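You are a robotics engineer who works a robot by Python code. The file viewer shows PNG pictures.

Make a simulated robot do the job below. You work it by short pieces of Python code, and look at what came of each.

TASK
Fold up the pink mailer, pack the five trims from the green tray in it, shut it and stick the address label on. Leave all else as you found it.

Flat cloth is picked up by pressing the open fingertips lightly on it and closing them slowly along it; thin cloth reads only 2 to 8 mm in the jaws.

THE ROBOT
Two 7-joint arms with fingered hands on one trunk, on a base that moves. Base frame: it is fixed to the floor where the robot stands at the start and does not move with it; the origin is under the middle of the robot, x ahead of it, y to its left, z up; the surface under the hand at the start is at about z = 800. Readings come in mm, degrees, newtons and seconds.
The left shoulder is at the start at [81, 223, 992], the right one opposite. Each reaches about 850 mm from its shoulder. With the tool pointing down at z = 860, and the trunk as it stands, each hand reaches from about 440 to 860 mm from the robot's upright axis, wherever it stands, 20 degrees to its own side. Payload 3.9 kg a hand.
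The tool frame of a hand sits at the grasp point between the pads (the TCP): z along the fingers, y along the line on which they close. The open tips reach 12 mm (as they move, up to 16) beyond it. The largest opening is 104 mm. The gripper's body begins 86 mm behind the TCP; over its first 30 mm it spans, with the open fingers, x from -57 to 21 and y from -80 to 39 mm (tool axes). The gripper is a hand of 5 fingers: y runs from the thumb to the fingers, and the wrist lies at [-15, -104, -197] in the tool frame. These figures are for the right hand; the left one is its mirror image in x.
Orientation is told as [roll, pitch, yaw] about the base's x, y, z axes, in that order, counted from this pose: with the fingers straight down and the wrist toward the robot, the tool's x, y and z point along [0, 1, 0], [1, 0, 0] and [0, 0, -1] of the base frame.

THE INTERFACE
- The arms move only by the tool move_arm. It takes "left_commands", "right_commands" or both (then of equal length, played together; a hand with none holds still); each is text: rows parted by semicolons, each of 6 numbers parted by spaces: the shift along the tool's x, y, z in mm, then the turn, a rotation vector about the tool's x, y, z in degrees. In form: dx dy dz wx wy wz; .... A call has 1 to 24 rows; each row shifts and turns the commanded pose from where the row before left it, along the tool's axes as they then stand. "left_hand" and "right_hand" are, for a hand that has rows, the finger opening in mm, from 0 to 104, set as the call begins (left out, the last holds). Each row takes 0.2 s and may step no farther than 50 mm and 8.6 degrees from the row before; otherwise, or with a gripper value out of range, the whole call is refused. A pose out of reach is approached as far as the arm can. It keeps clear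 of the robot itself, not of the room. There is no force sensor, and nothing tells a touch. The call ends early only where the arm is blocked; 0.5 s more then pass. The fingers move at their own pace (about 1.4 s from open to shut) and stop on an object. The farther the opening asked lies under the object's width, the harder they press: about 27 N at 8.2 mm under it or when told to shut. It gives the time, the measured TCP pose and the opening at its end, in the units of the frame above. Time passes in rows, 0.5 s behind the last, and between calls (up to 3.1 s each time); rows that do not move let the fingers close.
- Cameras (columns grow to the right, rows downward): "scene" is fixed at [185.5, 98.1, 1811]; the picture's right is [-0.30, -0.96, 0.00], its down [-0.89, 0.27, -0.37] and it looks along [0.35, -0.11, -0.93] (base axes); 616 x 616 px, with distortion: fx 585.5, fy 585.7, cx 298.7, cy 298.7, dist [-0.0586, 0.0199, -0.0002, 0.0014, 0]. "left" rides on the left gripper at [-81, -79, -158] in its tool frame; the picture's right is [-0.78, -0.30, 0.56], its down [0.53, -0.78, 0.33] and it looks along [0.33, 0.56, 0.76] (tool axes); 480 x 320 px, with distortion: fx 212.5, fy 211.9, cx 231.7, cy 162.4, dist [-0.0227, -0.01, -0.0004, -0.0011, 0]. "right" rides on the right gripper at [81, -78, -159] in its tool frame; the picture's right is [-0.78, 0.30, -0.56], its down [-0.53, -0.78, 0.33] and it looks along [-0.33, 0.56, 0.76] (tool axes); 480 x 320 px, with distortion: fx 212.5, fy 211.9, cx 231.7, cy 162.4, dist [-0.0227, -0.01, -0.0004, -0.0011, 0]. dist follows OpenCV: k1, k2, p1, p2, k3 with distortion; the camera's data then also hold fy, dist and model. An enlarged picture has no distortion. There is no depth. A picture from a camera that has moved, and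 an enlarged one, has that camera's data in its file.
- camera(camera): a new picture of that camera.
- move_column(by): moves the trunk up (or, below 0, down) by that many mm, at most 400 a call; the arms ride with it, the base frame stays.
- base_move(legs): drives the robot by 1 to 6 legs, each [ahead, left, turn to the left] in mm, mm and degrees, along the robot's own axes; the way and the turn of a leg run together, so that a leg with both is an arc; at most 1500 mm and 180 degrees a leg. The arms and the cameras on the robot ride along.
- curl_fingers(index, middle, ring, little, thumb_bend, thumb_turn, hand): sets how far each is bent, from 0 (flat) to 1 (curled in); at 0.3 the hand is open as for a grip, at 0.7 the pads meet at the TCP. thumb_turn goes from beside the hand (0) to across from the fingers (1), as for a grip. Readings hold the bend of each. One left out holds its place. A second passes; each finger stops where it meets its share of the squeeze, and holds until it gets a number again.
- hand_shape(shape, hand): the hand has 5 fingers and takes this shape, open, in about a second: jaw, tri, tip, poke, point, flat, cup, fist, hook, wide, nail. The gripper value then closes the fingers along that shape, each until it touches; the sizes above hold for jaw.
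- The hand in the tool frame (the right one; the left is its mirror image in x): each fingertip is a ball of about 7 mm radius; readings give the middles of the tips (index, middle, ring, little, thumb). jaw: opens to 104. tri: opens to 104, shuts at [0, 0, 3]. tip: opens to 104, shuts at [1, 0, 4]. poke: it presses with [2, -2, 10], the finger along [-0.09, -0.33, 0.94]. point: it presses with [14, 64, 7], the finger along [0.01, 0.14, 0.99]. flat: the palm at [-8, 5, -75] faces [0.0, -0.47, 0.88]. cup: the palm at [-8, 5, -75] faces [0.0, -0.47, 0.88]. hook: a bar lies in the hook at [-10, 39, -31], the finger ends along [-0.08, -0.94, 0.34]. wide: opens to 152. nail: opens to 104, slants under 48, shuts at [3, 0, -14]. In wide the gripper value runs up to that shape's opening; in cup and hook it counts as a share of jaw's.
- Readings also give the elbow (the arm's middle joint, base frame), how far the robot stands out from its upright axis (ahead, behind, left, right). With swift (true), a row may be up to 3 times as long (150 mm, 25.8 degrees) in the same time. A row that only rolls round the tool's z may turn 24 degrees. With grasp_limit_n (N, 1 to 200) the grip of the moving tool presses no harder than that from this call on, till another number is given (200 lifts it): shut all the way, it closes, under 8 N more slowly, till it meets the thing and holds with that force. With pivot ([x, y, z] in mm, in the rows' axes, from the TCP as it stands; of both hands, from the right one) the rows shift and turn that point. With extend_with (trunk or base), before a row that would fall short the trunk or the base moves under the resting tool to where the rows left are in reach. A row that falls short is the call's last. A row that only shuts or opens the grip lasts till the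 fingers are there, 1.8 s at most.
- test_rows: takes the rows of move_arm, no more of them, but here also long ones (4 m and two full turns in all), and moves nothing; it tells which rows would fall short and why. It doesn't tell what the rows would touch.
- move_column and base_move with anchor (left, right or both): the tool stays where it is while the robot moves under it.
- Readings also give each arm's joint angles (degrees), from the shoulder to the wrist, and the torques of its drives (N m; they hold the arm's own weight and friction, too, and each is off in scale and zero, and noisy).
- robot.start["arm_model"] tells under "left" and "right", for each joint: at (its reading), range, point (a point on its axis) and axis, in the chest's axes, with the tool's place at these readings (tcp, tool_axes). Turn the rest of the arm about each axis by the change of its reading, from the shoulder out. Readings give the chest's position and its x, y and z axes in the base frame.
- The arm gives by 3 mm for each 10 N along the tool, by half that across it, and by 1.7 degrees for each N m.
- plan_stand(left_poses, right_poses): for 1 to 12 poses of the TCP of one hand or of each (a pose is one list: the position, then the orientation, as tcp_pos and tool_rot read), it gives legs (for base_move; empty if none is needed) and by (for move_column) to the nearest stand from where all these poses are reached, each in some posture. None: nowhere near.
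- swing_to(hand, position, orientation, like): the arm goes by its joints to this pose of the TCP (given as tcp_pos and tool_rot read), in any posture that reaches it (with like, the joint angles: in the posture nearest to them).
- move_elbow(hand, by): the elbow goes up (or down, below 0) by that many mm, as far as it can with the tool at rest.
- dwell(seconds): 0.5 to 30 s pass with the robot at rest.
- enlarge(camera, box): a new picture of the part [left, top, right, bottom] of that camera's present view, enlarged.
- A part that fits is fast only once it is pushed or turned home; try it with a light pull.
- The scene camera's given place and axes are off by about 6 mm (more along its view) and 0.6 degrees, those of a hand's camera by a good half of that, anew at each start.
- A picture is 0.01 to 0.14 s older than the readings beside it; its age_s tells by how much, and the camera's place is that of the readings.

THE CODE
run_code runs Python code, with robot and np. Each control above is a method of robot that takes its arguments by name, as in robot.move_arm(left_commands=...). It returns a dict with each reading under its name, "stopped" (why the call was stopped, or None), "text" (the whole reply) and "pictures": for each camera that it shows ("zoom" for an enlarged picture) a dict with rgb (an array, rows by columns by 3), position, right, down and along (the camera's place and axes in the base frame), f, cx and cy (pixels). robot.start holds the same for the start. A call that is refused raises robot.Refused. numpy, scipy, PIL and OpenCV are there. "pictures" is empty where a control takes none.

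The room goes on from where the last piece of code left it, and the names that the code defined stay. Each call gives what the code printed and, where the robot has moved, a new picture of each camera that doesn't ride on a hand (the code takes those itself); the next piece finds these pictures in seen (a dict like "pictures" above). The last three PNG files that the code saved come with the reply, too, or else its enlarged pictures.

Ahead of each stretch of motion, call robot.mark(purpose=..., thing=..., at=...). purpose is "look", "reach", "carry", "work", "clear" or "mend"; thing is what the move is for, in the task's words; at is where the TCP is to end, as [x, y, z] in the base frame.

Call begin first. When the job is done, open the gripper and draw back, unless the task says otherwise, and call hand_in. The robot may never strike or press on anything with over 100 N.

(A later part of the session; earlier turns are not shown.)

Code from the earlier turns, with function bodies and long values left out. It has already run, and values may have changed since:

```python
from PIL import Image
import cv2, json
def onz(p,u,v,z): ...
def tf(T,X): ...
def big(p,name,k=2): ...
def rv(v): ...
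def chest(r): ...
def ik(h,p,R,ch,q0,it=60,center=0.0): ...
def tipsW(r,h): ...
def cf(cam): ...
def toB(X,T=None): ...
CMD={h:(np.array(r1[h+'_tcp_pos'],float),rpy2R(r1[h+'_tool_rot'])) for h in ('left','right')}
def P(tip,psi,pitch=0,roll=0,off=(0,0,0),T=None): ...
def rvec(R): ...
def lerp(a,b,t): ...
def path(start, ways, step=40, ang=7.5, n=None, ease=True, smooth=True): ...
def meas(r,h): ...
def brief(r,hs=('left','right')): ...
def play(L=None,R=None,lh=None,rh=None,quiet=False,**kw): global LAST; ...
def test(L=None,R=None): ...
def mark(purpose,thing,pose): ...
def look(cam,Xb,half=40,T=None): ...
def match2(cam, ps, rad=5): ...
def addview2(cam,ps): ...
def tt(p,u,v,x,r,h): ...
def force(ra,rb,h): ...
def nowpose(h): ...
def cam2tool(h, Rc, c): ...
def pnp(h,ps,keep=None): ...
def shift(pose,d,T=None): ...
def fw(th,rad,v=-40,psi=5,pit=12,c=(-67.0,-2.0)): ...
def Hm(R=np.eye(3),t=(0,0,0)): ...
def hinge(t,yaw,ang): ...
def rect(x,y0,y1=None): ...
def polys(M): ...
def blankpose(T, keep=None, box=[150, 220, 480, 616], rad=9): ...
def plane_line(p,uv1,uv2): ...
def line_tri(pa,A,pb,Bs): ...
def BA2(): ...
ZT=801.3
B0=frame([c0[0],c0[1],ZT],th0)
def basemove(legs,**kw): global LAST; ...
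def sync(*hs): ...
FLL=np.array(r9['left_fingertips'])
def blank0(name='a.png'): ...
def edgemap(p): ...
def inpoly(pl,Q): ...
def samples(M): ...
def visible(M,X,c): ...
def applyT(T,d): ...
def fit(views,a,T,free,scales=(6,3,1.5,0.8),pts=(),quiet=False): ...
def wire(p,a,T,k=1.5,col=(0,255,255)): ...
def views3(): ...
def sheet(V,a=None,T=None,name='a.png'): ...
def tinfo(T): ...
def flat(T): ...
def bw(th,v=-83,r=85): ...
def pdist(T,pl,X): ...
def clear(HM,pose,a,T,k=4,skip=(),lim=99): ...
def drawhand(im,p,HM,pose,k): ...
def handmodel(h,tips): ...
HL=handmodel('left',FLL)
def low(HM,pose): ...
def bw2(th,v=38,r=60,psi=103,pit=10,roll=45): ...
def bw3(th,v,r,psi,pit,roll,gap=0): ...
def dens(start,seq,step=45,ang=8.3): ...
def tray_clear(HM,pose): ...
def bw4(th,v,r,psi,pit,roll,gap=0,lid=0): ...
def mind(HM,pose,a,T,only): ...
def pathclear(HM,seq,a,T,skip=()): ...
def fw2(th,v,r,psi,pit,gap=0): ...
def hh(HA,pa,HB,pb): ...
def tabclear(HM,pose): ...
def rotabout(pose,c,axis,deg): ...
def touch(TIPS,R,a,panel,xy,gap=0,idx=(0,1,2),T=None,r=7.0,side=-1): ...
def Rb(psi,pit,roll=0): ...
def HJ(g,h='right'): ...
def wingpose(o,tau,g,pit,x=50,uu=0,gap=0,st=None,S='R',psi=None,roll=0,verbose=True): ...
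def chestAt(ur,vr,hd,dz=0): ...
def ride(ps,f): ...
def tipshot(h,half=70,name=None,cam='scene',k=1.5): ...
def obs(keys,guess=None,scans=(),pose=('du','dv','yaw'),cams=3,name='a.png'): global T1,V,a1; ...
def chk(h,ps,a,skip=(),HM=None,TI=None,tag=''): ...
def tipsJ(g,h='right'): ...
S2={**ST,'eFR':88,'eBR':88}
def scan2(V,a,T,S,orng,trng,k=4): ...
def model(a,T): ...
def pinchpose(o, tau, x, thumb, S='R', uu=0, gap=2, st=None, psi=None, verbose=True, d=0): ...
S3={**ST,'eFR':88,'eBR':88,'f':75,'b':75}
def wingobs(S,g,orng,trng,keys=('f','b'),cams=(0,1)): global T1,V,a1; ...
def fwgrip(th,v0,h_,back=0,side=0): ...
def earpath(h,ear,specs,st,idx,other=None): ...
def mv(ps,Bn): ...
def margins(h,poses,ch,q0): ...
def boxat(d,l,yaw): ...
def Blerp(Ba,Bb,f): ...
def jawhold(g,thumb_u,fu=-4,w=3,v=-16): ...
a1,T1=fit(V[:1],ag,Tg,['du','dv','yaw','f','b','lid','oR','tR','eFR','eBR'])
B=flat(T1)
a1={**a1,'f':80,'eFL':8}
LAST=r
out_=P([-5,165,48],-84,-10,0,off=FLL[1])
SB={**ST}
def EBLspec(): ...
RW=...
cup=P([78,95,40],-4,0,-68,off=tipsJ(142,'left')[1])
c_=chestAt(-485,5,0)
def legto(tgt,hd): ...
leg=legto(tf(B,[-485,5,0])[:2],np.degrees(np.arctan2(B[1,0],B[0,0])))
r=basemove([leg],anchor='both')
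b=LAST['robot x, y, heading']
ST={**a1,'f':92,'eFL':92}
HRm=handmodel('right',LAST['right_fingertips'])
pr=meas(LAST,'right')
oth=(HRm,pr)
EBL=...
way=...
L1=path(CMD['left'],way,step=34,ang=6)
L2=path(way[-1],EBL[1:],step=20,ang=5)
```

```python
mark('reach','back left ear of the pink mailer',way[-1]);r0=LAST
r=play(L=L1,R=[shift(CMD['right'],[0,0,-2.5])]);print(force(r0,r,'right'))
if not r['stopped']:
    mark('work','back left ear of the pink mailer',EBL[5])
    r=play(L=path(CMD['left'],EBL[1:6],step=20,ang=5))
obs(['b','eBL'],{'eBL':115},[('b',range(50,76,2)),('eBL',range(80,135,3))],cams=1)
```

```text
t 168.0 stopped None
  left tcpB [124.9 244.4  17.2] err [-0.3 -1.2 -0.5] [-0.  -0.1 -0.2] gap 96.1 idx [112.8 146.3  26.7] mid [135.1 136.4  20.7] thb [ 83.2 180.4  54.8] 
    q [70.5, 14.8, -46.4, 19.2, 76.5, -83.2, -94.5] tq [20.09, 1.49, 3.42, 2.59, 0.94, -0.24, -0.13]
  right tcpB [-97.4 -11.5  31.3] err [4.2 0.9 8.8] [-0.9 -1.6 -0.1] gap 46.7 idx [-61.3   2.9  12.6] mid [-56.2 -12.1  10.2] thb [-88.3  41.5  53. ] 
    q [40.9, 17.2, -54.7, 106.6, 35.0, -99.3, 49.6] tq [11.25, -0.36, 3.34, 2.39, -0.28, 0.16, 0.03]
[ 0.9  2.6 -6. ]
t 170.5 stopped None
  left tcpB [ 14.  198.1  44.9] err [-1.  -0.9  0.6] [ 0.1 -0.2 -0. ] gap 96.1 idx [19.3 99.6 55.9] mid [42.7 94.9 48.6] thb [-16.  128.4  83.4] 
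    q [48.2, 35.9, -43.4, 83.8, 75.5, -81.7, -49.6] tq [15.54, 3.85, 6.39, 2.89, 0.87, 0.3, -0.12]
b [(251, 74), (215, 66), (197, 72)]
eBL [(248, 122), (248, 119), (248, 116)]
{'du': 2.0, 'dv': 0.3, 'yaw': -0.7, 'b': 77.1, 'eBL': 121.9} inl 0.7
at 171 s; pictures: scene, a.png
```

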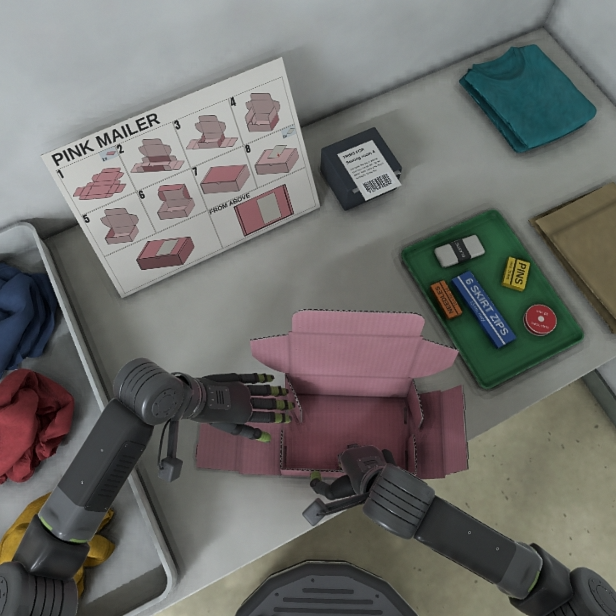

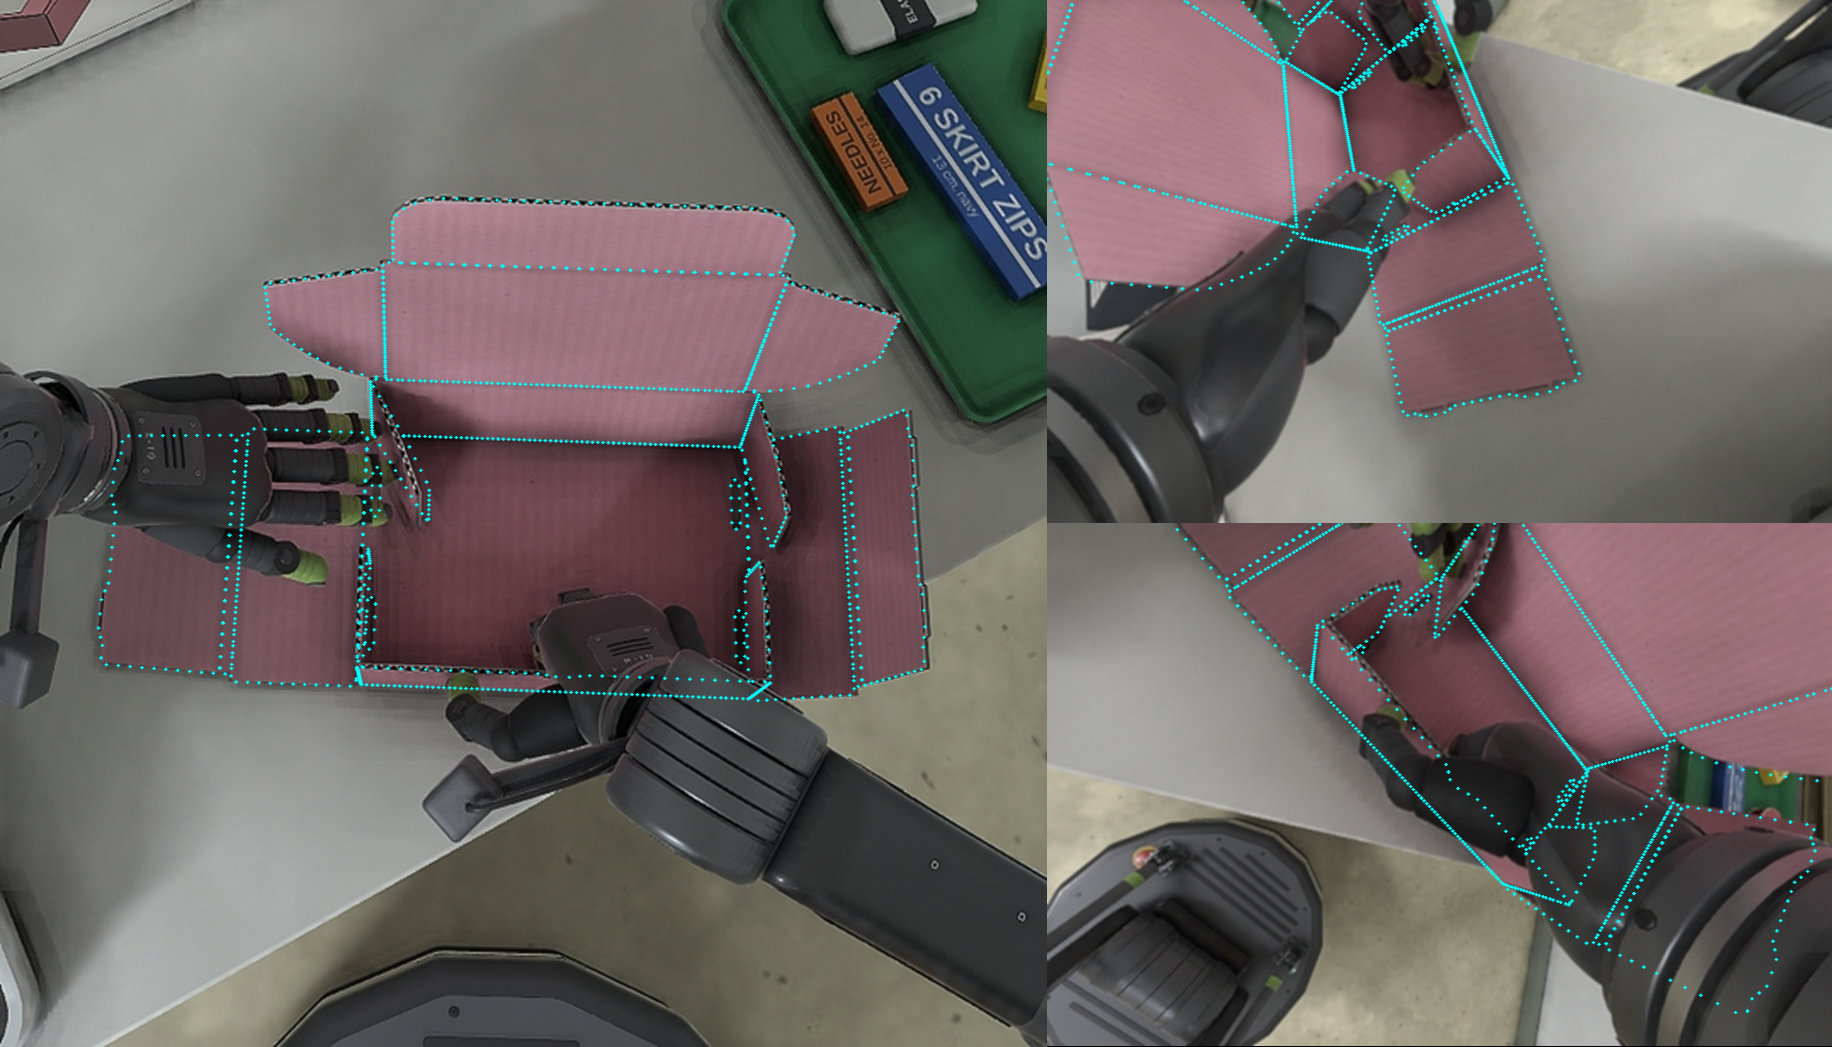

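```python
B=flat(T1);ST={**a1};print(LAST['right_fingertips'],LAST['right_bend'],toB(tipsW(LAST,'right')))
HRm=handmodel('right',LAST['right_fingertips']);pr=meas(LAST,'right');oth=(HRm,pr)
EB2=[]
for ph,psi,b_,h_ in ((138,-76,75,36),(155,-70,71,34),(168,-65,66,32),(177,-62,61,31)):
    EB2+=earpath('left','eBL',[(ph,47,h_,psi,-9,0,0)],{**ST,'b':b_},(0,1,2),oth)
L=path(CMD['left'],EB2,step=13,ang=5);print(len(L))
mark('work','back left ear of the pink mailer',EB2[-1])
r=play(L=L)
obs(['b','eBL','lid'],{'eBL':168},[('b',range(50,80,2)),('eBL',range(140,182,3))],cams=3)
```

```text
[[3.9, 45.1, 2.6], [-11.4, 46.1, 4.0], [-27.2, 43.8, 0.0], [-42.0, 40.6, -11.8], [58.3, 26.2, -42.8]] [0.41, 0.4, 0.42, 0.44, 0.87, 0.22] [[-60.9   2.6  11. ]
 [-57.1 -12.1   8.3]
 [-54.1 -27.9  11.7]
 [-49.2 -42.8  22.7]
 [-73.5  51.7  63.9]]
138 f 2 [42. 76. 45.] ear (0.5, 'ring3') oth (7.2, 'idx2', 'eFL') q [ 48.  36. -48.  90.  72. -78. -39.] 0.0 37 hh (41.2, 'th3', 'th3')
155 f 2 [55. 66. 42.] ear (0.5, 'ring3') oth (11.7, 'lit3', 'b') q [ 47.  34. -49.  91.  68. -76. -31.] 0.0 39 hh (38.2, 'th3', 'th3')
168 f 2 [66. 61. 37.] ear (0.5, 'ring3') oth (5.9, 'lit3', 'b') q [ 47.  33. -49.  91.  64. -75. -25.] 0.0 40 hh (43.9, 'th3', 'th3')
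177 f 2 [75. 59. 33.] ear (0.5, 'ring3') oth (1.6, 'lit3', 'b') q [ 46.  32. -49.  90.  62. -75. -22.] 0.0 40 hh (45.0, 'th3', 'idx1')
8
t 172.8 stopped None
  left tcpB [ -0.2 132.2  26.1] err [0.4 0.4 1.1] [-0.1 -0.2 -0. ] gap 96.1 idx [35.4 40.1 35.7] mid [60.4 41.2 30.5] thb [-6.8 56.2 63.7] 
    q [44.5, 30.6, -46.2, 91.2, 60.6, -76.2, -22.7] tq [14.71, 2.85, 6.26, 2.68, 0.28, 0.63, -0.05]
b [(324, 56), (288, 54), (262, 58)]
eBL [(333, 179), (330, 176), (325, 173)]
{'du': 2.4, 'dv': -0.2, 'yaw': -0.1, 'b': 58.5, 'eBL': 176.7, 'lid': 0.0} inl 0.38
at 173 s; pictures: scene, a.png
```

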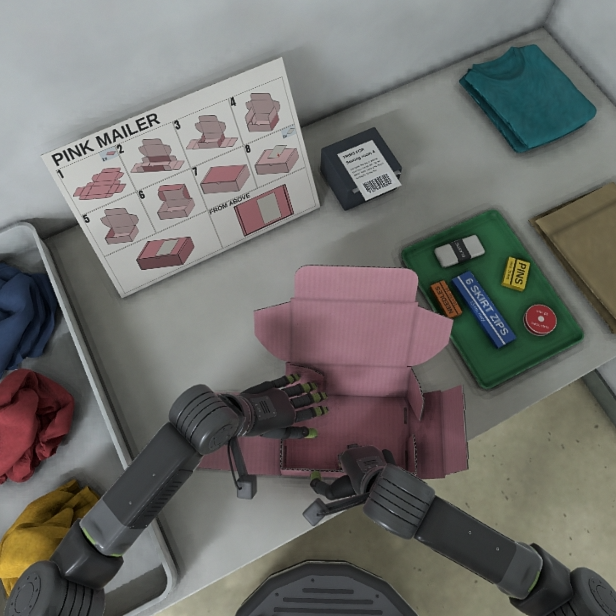

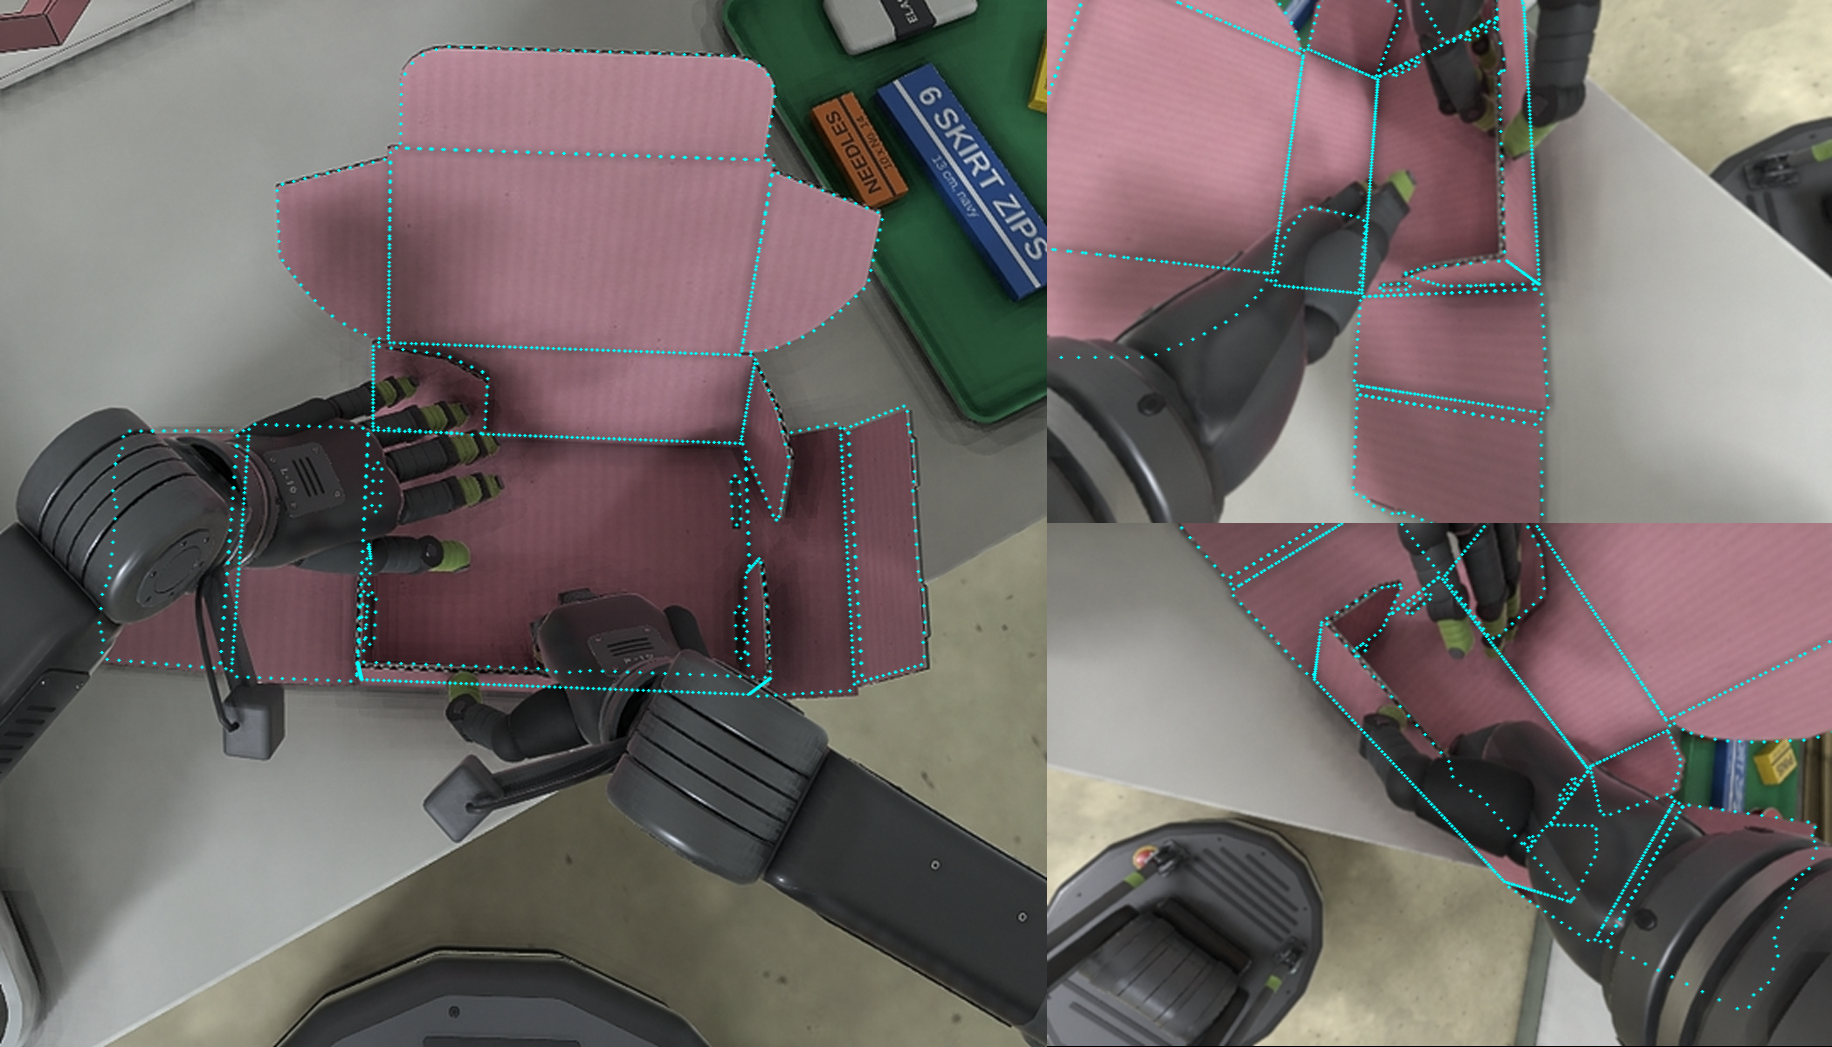

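```python
B=flat(T1);ST={**a1,'b':60,'lid':2,'eBL':90}
ps_=cf('scene');big(ps_,'a.png',2)
for uv in ((172,588),(120,448),(45,245)):
    print(uv,[toB(onz(ps_,*uv,ZT+w),B0).round().tolist() for w in (80,100,120)])
def bin_clear(HM,pose,elb=None):
    C=HM[0]@pose[1].T+pose[0];Rr=HM[1]
    if elb is not None:
        wr=pose[0]+pose[1]@np.array([15,-104,-197.]);C=np.vstack([C,wr+(elb-wr)*np.linspace(0,1,12)[:,None]]);Rr=np.r_[Rr,np.full(12,45.)]
    X=toB(C,B0);d=np.sqrt(np.maximum(305-X[:,1],0)**2+np.maximum(X[:,2]-90,0)**2+np.maximum(-165-X[:,0],0)**2)-Rr;return round(float(d.min()),1)
SC={**ST,'f':90,'b':90};ch=chest(LAST);qL=LAST['left_joint angles']
for gam in (28,35,42):
  for psi in (0,3):
    g=143;TI=tipsJ(g,'left');ps=P([78,99,49],psi,0,-(90-gam),off=TI[0])
    q,e,m,pts=ik('left',*ps,ch,qL,center=0.3)
    print(gam,psi,toB(ps[0]+TI@ps[1].T).round().astype(int).tolist(),[c[:3] for c in clear(HJ(g,'left'),ps,SC,B,9) if c[2] not in('eFL','eBL')],'low',low(HJ(g,'left'),ps),q.round(),round(m),'bin',bin_clear(HJ(g,'left'),ps,pts[3]),'elb',toB(pts[3],B0).round(),'hh',hh(HJ(g,'left'),ps,handmodel('right',LAST['right_fingertips']),meas(LAST,'right')))
print(toB(LAST['left_elbow'],B0))
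```

```text
(172, 588) [[-145.0, 315.0, 80.0], [-145.0, 310.0, 100.0], [-145.0, 306.0, 120.0]]
(120, 448) [[76.0, 313.0, 80.0], [71.0, 308.0, 100.0], [66.0, 304.0, 120.0]]
(45, 245) [[474.0, 314.0, 80.0], [461.0, 309.0, 100.0], [447.0, 305.0, 120.0]]
28 0 [[78, 99, 49], [79, 106, 34], [80, 117, 21], [72, 142, 15], [-78, 102, 45]] [(-1.2, 'th3', 'f'), (-1.1, 'idx3', 'b'), (1.3, 'idx2', 'b'), (2.5, 'mid3', 'b'), (6.4, 'lit3', 'oL')] low (8.1, 'lit3') [ 13.  26. -19.  95.  74. -42.  23.] 49 bin -29.8 elb [-224.  482.  100.] hh (40.0, 'th3', 'th3')
28 3 [[78, 99, 49], [79, 106, 34], [79, 118, 21], [70, 142, 15], [-78, 94, 45]] [(-3.9, 'th3', 'f'), (-1.6, 'idx3', 'b'), (-0.1, 'th2', 'f'), (0.8, 'idx2', 'b'), (2.2, 'mid3', 'b')] low (8.1, 'lit3') [ 12.  25. -19.  97.  68. -40.  28.] 47 bin -30.6 elb [-232.  481.   96.] hh (32.4, 'th3', 'th3')
35 0 [[78, 99, 49], [79, 108, 35], [80, 121, 23], [72, 146, 20], [-78, 103, 45]] [(-1.4, 'idx3', 'b'), (-1.2, 'th3', 'f'), (0.3, 'idx2', 'b'), (2.8, 'mid3', 'b'), (4.4, 'idx2', 'flL')] low (13.6, 'lit3') [ 15.  27. -21.  98.  63. -45.  30.] 46 bin -20.9 elb [-215.  483.  105.] hh (40.3, 'th3', 'th3')
35 3 [[78, 99, 49], [78, 108, 35], [79, 121, 23], [70, 146, 20], [-78, 94, 45]] [(-4.6, 'th3', 'f'), (-2.0, 'idx3', 'b'), (-1.4, 'th2', 'f'), (-0.3, 'idx2', 'b'), (2.4, 'mid3', 'b')] low (13.6, 'lit3') [ 14.  26. -21. 100.  57. -44.  36.] 44 bin -23.5 elb [-224.  481.  100.] hh (32.7, 'th3', 'th3')
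42 0 [[78, 99, 49], [79, 110, 36], [80, 124, 26], [72, 149, 26], [-78, 103, 46]] [(-1.8, 'idx3', 'b'), (-1.2, 'th3', 'f'), (-0.9, 'idx2', 'b'), (1.2, 'idx2', 'flL'), (3.1, 'idx1', 'flL'), (3.4, 'mid3', 'b')] low (19.6, 'lit3') [ 17.  28. -23. 101.  53. -49.  36.] 43 bin -16.0 elb [-207.  481.  109.] hh (40.5, 'th3', 'th3')
42 3 [[78, 99, 49], [78, 110, 36], [78, 124, 26], [70, 149, 26], [-78, 95, 46]] [(-5.4, 'th3', 'f'), (-3.1, 'th2', 'f'), (-2.3, 'idx3', 'b'), (-1.5, 'idx2', 'b'), (1.2, 'idx2', 'flL')] low (19.6, 'lit3') [ 15.  26. -23. 103.  48. -49.  41.] 41 bin -16.5 elb [-215.  478.  103.] hh (32.9, 'th3', 'th3')
[-102.8  438.3  186.9]
at 173 s; pictures: a.png
```

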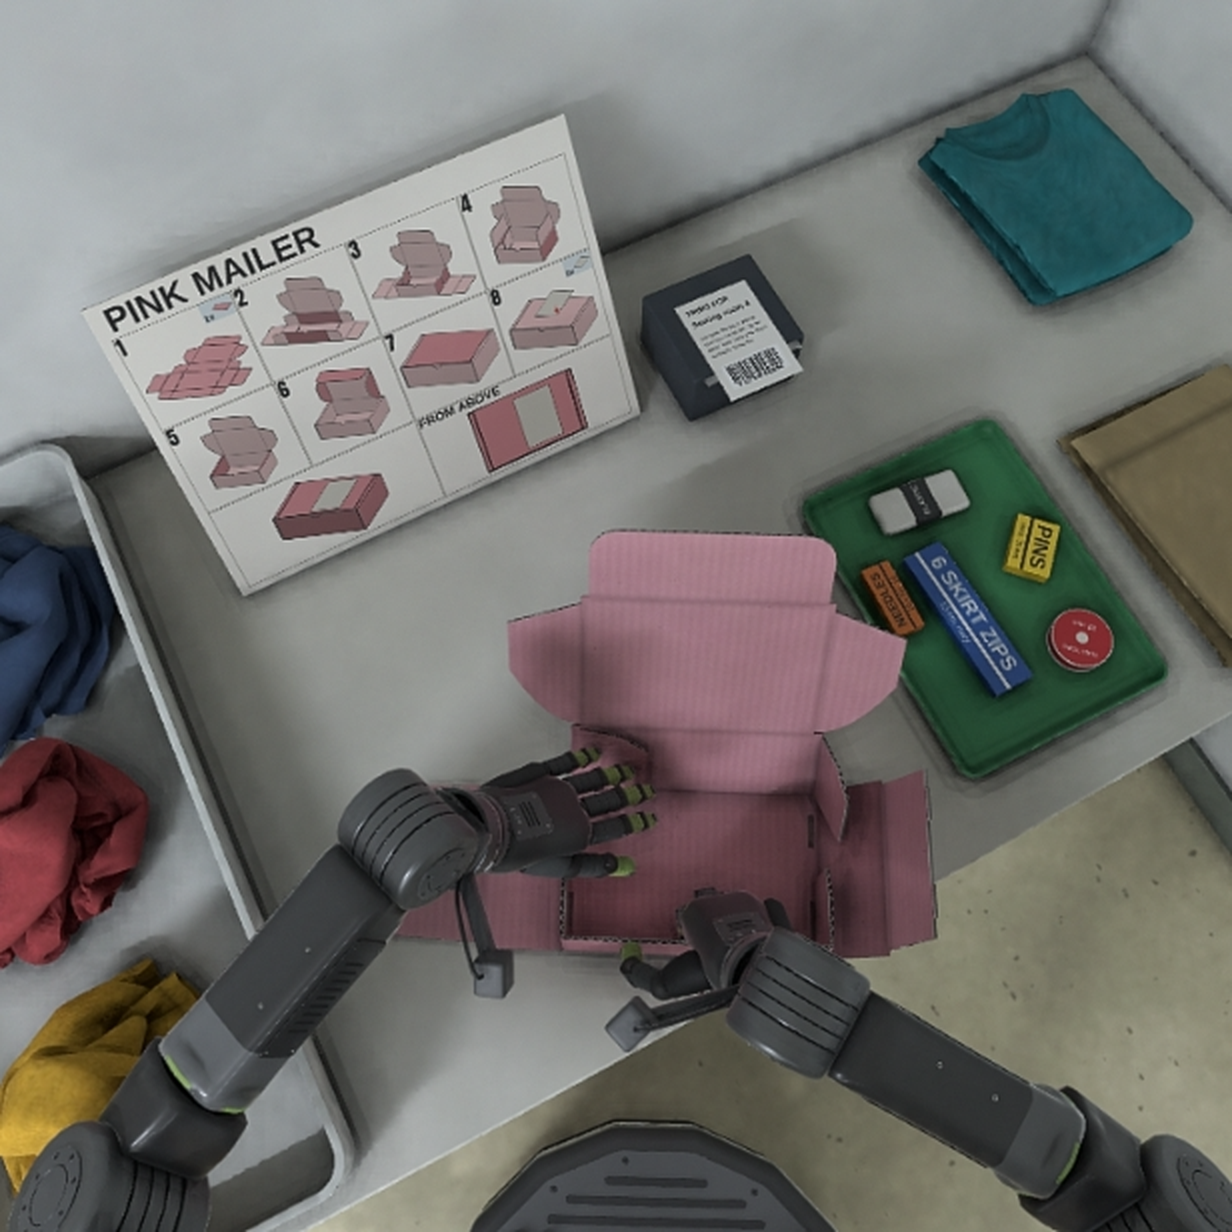

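```python
TW=tipsJ(152,'left');HW=HJ(152,'left');gam=38
def cupp(tip,psi,g=152,gam=38): return P(tip,psi,0,-(90-gam),off=tipsJ(g,'left')[0])
REL=[touch(FLL,Rb(psi,-9),{**ST,'eBL':ph},'eBL',(47,-31),g)[0] for ph,psi,g in ((150,-68,2),(120,-74,3),(88,-74,6))]
p2=cupp([116,133,54],-8);p1=lerp(REL[-1],p2,0.45);p1=(p1[0]+B[:3,:3]@np.array([0,16,14.]),p1[1])
L1=path(CMD['left'],REL,step=26,ang=7,ease=False)+path(REL[-1],[p1,p2],step=30,ang=8)
print(len(L1),[(c[0],c[1],c[2]) for c in pathclear(HL,L1,ST,B)][4:]);print([low(HL,p_)[0] for p_ in L1],[bin_clear(HL,p_) for p_ in L1]);test(L=L1)
q=LAST['left_joint angles']
for p_ in L1: q,e,m,pts=ik('left',*p_,chest(LAST),q)
print(q.round(),toB(pts[3],B0).round(),bin_clear(HL,p2,pts[3]))
for ps,b_ in ((p2,60),(cupp([113,112,49],-8),60),(cupp([110,98,45],-8),60),(cupp([92,98,49],-8),75),(cupp([79,98,49],-8),90),(cupp([79,98,49],-4),90),(cupp([79,98,49],0),90)):
    print(b_,toB(ps[0]+TW[[0,1,4]]@ps[1].T).round().astype(int).tolist(),[c[:3] for c in clear(HW,ps,{**ST,'b':b_},B,4)],low(HW,ps))
```

```text
16 [(8.3, 'mid3', 'eBL'), (9.8, 'mid3', 'eBL'), (12.6, 'mid3', 'eBL'), (14.2, 'mid3', 'flL'), (5.7, 'mid3', 'flL'), (-1.0, 'mid3', 'flL'), (2.4, 'mid3', 'flL'), (-0.5, 'idx3', 'flL'), (-5.2, 'idx3', 'flL'), (0.2, 'idx3', 'flL'), (5.7, 'idx3', 'flL'), (8.1, 'idx2', 'flL')]
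[32.1, 39.3, 43.9, 44.6, 49.2, 56.2, 61.9, 64.8, 66.4, 62.4, 54.6, 46.1, 36.9, 27.2, 17.0, 12.9] [152.8, 142.6, 130.2, 112.0, 110.9, 108.3, 104.5, 99.6, 93.8, 87.1, 78.1, 66.0, 53.7, 41.4, 30.3, 26.4]
every row is in reach
left fingertips at the last pose, as now bent (base frame): [[484.0, 63.0, 868.0], [499.0, 67.0, 847.0], [498.0, 85.0, 832.0], [490.0, 117.0, 822.0], [449.0, 80.0, 904.0]]
[ 26.  32. -25.  84.  81. -50.  13.] [-163.  481.  137.] 1.8
60 [[116, 133, 54], [118, 142, 40], [-47, 159, 51]] [(12.3, 'idx2', 'flL'), (12.3, 'idx3', 'flL'), (23.7, 'idx1', 'flL'), (23.7, 'idx3', 'b')] (20.8, 'lit3')
60 [[113, 112, 49], [115, 121, 35], [-50, 138, 46]] [(3.2, 'idx2', 'flL'), (3.2, 'idx3', 'flL'), (8.0, 'idx3', 'b'), (8.0, 'idx3', 'eBL')] (15.8, 'lit3')
60 [[110, 98, 45], [112, 107, 31], [-53, 124, 42]] [(-0.8, 'idx2', 'b'), (-0.8, 'idx2', 'eBL'), (-0.8, 'idx3', 'b'), (-0.8, 'idx3', 'eBL')] (11.8, 'lit3')
75 [[92, 98, 49], [94, 107, 35], [-71, 124, 46]] [(-2.6, 'idx3', 'b'), (-2.6, 'idx3', 'eBL'), (-1.5, 'idx2', 'b'), (-1.5, 'idx2', 'eBL')] (15.8, 'lit3')
90 [[79, 98, 49], [81, 107, 35], [-84, 124, 46]] [(-0.6, 'idx3', 'b'), (-0.6, 'idx3', 'eBL'), (0.2, 'idx2', 'b'), (0.2, 'idx2', 'eBL')] (15.8, 'lit3')
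90 [[79, 98, 49], [81, 108, 35], [-85, 113, 46]] [(-1.3, 'idx3', 'b'), (-1.3, 'idx3', 'eBL'), (-0.7, 'idx2', 'b'), (-0.7, 'idx2', 'eBL')] (15.8, 'lit3')
90 [[79, 98, 49], [80, 108, 35], [-86, 101, 46]] [(-1.9, 'idx3', 'b'), (-1.9, 'idx3', 'eBL'), (-1.6, 'idx2', 'b'), (-1.6, 'idx2', 'eBL')] (15.8, 'lit3')
at 173 s; pictures: scene
```

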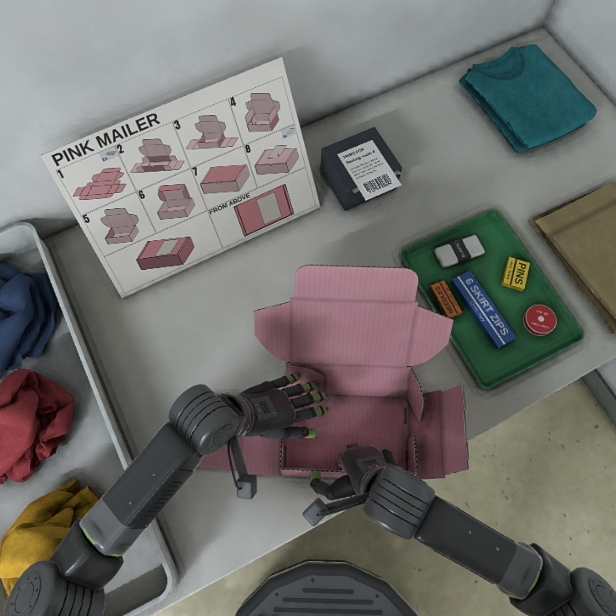

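```python
p2=cupp([116,138,52],-8);p1=lerp(REL[-1],p2,0.45);p1=(p1[0]+B[:3,:3]@np.array([0,26,-4.]),p1[1])
L1=path(CMD['left'],REL,step=26,ang=7,ease=False)+path(REL[-1],[p1,p2],step=30,ang=8)
print([c[0] for c in pathclear(HL,L1,ST,B)][4:],[low(HL,p_)[0] for p_ in L1])
mark('reach','front and back walls of the pink mailer',p2)
r=robot.move_elbow(hand='left',by=110);LAST=r;brief(r,['left']);print(toB(r['left_elbow'],B0))
q=LAST['left_joint angles'];cl=[]
for p_ in L1: q,e,m,pts=ik('left',*p_,chest(LAST),q);cl.append(bin_clear(HL,p_,pts[3]))
print(q.round(),toB(pts[3],B0).round(),cl);test(L=L1)
```

```text
[9.8, 13.7, 19.0, 21.1, 19.2, 18.1, 12.9, 6.9, 6.1, 8.7, 11.6, 12.8] [32.1, 39.3, 43.9, 44.6, 46.9, 50.1, 52.0, 51.1, 49.1, 45.3, 40.4, 34.6, 28.2, 21.3, 13.9, 10.9]
t 174.2 stopped None
  left tcpB [ -2.8 132.1  26.4] err [0.4 0.  1.4] [-0.1 -0.3 -0.1] gap 96.1 idx [32.9 39.9 36. ] mid [56.6 42.4 29.4] thb [-9.4 56.  63.9] 
    q [69.5, 40.0, -85.2, 91.1, 78.8, -53.3, -13.4] tq [15.31, 2.71, 7.68, 0.22, 0.25, 0.55, -0.09]
[-51.9 451.4 291.7]
[ 52.  50. -75.  84. 121. -22.   2.] [-89. 522. 249.] [131.0, 134.6, 130.2, 112.0, 108.7, 102.1, 94.0, 84.7, 74.6, 67.7, 61.4, 50.9, 40.6, 30.9, 22.5, 19.7]
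every row is in reach
left fingertips at the last pose, as now bent (base frame): [[486.0, 68.0, 866.0], [500.0, 71.0, 844.0], [499.0, 91.0, 830.0], [492.0, 122.0, 820.0], [451.0, 85.0, 902.0]]
at 174 s; pictures: scene
```

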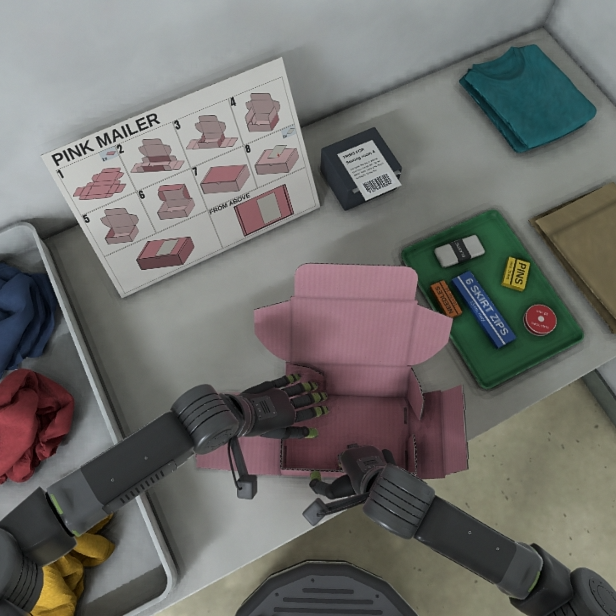

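```python
r=play(L=L1);print(toB(r['left_elbow'],B0),bin_clear(HL,meas(r,'left'),np.array(r['left_elbow'])))
if not r['stopped']:
    r=robot.hand_shape(shape='wide',hand='left');LAST=r;print(r['left_fingertips'],r['left_finger_gap'])
obs(['b','eBL','lid'],{'eBL':90},[('b',range(50,80,2)),('eBL',range(70,110,3))],cams=1)
print(toB(tipsW(LAST,'right')))
```

```text
t 177.8 stopped None
  left tcpB [ 33.4 143.   38.4] err [-0.3  1.1 -0.8] [-0.2 -0.2 -0.2] gap 96.1 idx [129.5 141.5  63.4] mid [140.7 149.4  42.8] thb [ 91.6 146.5 100.4] 
    q [53.1, 50.0, -76.0, 84.2, 122.2, -21.4, 1.1] tq [14.7, 5.15, 7.09, 0.99, 0.41, 0.4, -0.21]
[-88.4 523.2 251.4] 17.5
[[-6.1, 82.6, -14.6], [11.1, 84.5, -13.3], [28.3, 84.5, -16.9], [47.1, 77.7, -37.8], [-10.9, -74.3, -8.2]] 127.0
b [(286, 56), (214, 58), (197, 54)]
eBL [(294, 94), (293, 91), (292, 97)]
{'du': -2.1, 'dv': 0.2, 'yaw': -0.0, 'b': 54.1, 'eBL': 95.8, 'lid': 3.3} inl 0.65
[[-63.4   2.7  11.1]
 [-59.6 -12.    8.3]
 [-56.5 -27.8  11.7]
 [-51.7 -42.7  22.8]
 [-76.1  51.8  64. ]]
at 179 s; pictures: scene, a.png
```

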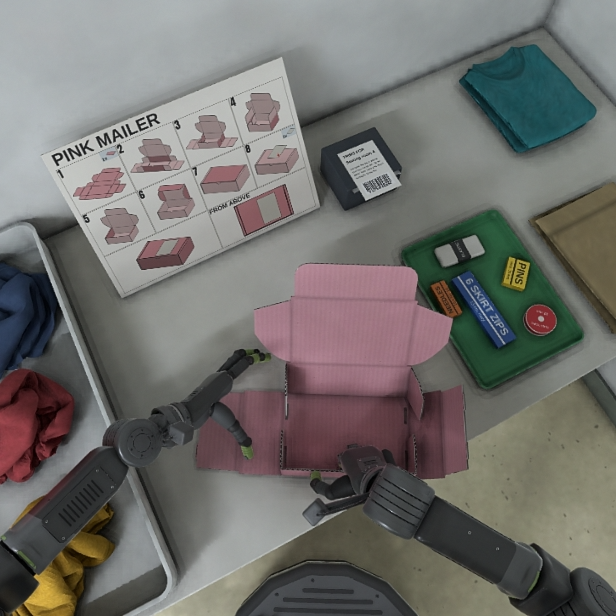

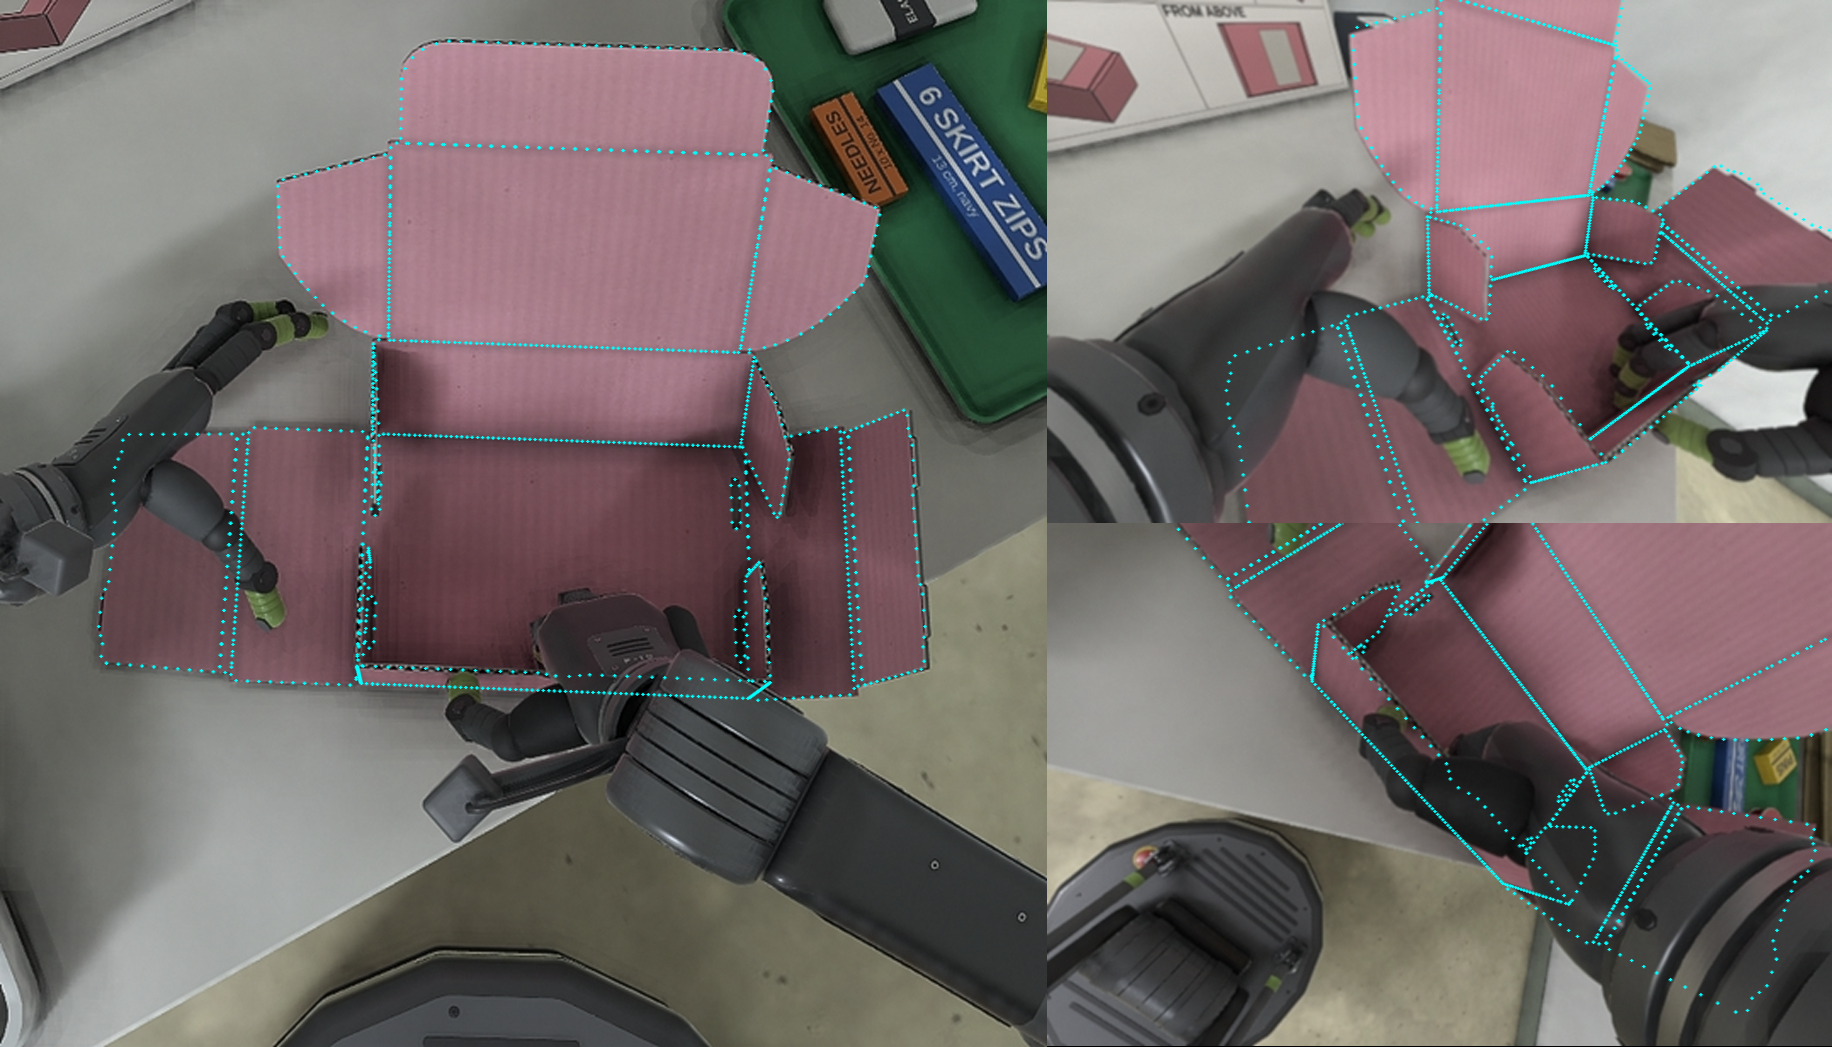

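```python
B=flat(T1);ST={**a1}
W=[cupp(t,p_) for t,p_ in (([122,116,43],-8),([119,99,40],-8),([105,98,45],-8),([91,98,49],-8),([81,98,49],-6),([80.5,98,49],1.5))]
for ps,b_ in zip(W,(54,54,62,77,89,89)): print(b_,toB(ps[0]+TW[[0,1,4]]@ps[1].T).round().astype(int).tolist(),[c[:3] for c in clear(HW,ps,{**ST,'b':b_},B,4)],low(HW,ps),bin_clear(HW,ps))
L=path(CMD['left'],W[:2],step=18)+path(W[1],W[2:],step=11,ang=3.5)
mark('work','back wall of the pink mailer',W[-1]);print(len(L))
r=play(L=L)
obs(['b','lid','eBR','eFR'],{'b':88,'eBR':88},[('b',range(76,96,2))],cams=1)
z=look('scene',[0,100,50],100);z2=look('left',[0,100,50],110)
Image.fromarray(np.hstack([cv2.resize(np.ascontiguousarray(z['rgb']),(800,800)),cv2.resize(np.ascontiguousarray(z2['rgb']),(1200,800),interpolation=cv2.INTER_CUBIC)])).save('b.png')
```

```text
54 [[122, 116, 43], [124, 125, 29], [-41, 142, 40]] [(6.8, 'idx2', 'flL'), (7.0, 'idx3', 'flL'), (13.6, 'idx3', 'b'), (13.6, 'idx3', 'eBL')] (9.8, 'lit3') 27.3
54 [[119, 99, 40], [121, 108, 26], [-44, 125, 37]] [(0.4, 'idx2', 'flL'), (2.1, 'idx2', 'b'), (2.1, 'idx3', 'b'), (2.1, 'idx3', 'flL')] (6.8, 'lit3') 35.4
62 [[105, 98, 45], [107, 107, 31], [-58, 124, 42]] [(-2.6, 'idx3', 'b'), (-2.6, 'idx3', 'eBL'), (-1.8, 'idx2', 'b'), (-1.8, 'idx2', 'eBL')] (11.8, 'lit3') 34.2
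77 [[91, 98, 49], [93, 107, 35], [-72, 124, 46]] [(-1.6, 'idx3', 'b'), (-1.6, 'idx3', 'eBL'), (-0.9, 'idx2', 'b'), (-0.9, 'idx2', 'eBL')] (15.8, 'lit3') 32.4
89 [[81, 98, 49], [83, 108, 35], [-83, 119, 46]] [(0.1, 'idx3', 'b'), (0.1, 'idx3', 'eBL'), (0.4, 'idx2', 'b'), (0.4, 'idx2', 'eBL')] (15.8, 'lit3') 30.7
89 [[80, 98, 49], [81, 108, 35], [-84, 97, 46]] [(-1.6, 'idx2', 'b'), (-1.6, 'idx2', 'eBL'), (-1.6, 'idx3', 'b'), (-1.6, 'idx3', 'eBL')] (15.8, 'lit3') 37.6
11
t 181.6 stopped None
  left tcpB [-2.9 89.2 36.4] err [-1.6  0.9  0.2] [ 0.   0.1 -0.4] gap 151.5 idx [78.3 96.7 50.3] mid [ 80.2 109.3  36.3] thb [-86.9 100.2  44.8] 
    q [87.5, 42.7, -132.5, 100.7, 129.1, 20.7, 22.6] tq [14.86, 0.59, 6.86, 0.48, -0.32, 0.4, -0.06]
b [(191, 94), (178, 92), (171, 90)]
{'du': 1.7, 'dv': -3.4, 'yaw': -1.5, 'b': 94.6, 'lid': 1.1, 'eBR': 90.9, 'eFR': 94.0} inl 0.6
at 182 s; pictures: scene, a.png, b.png
```

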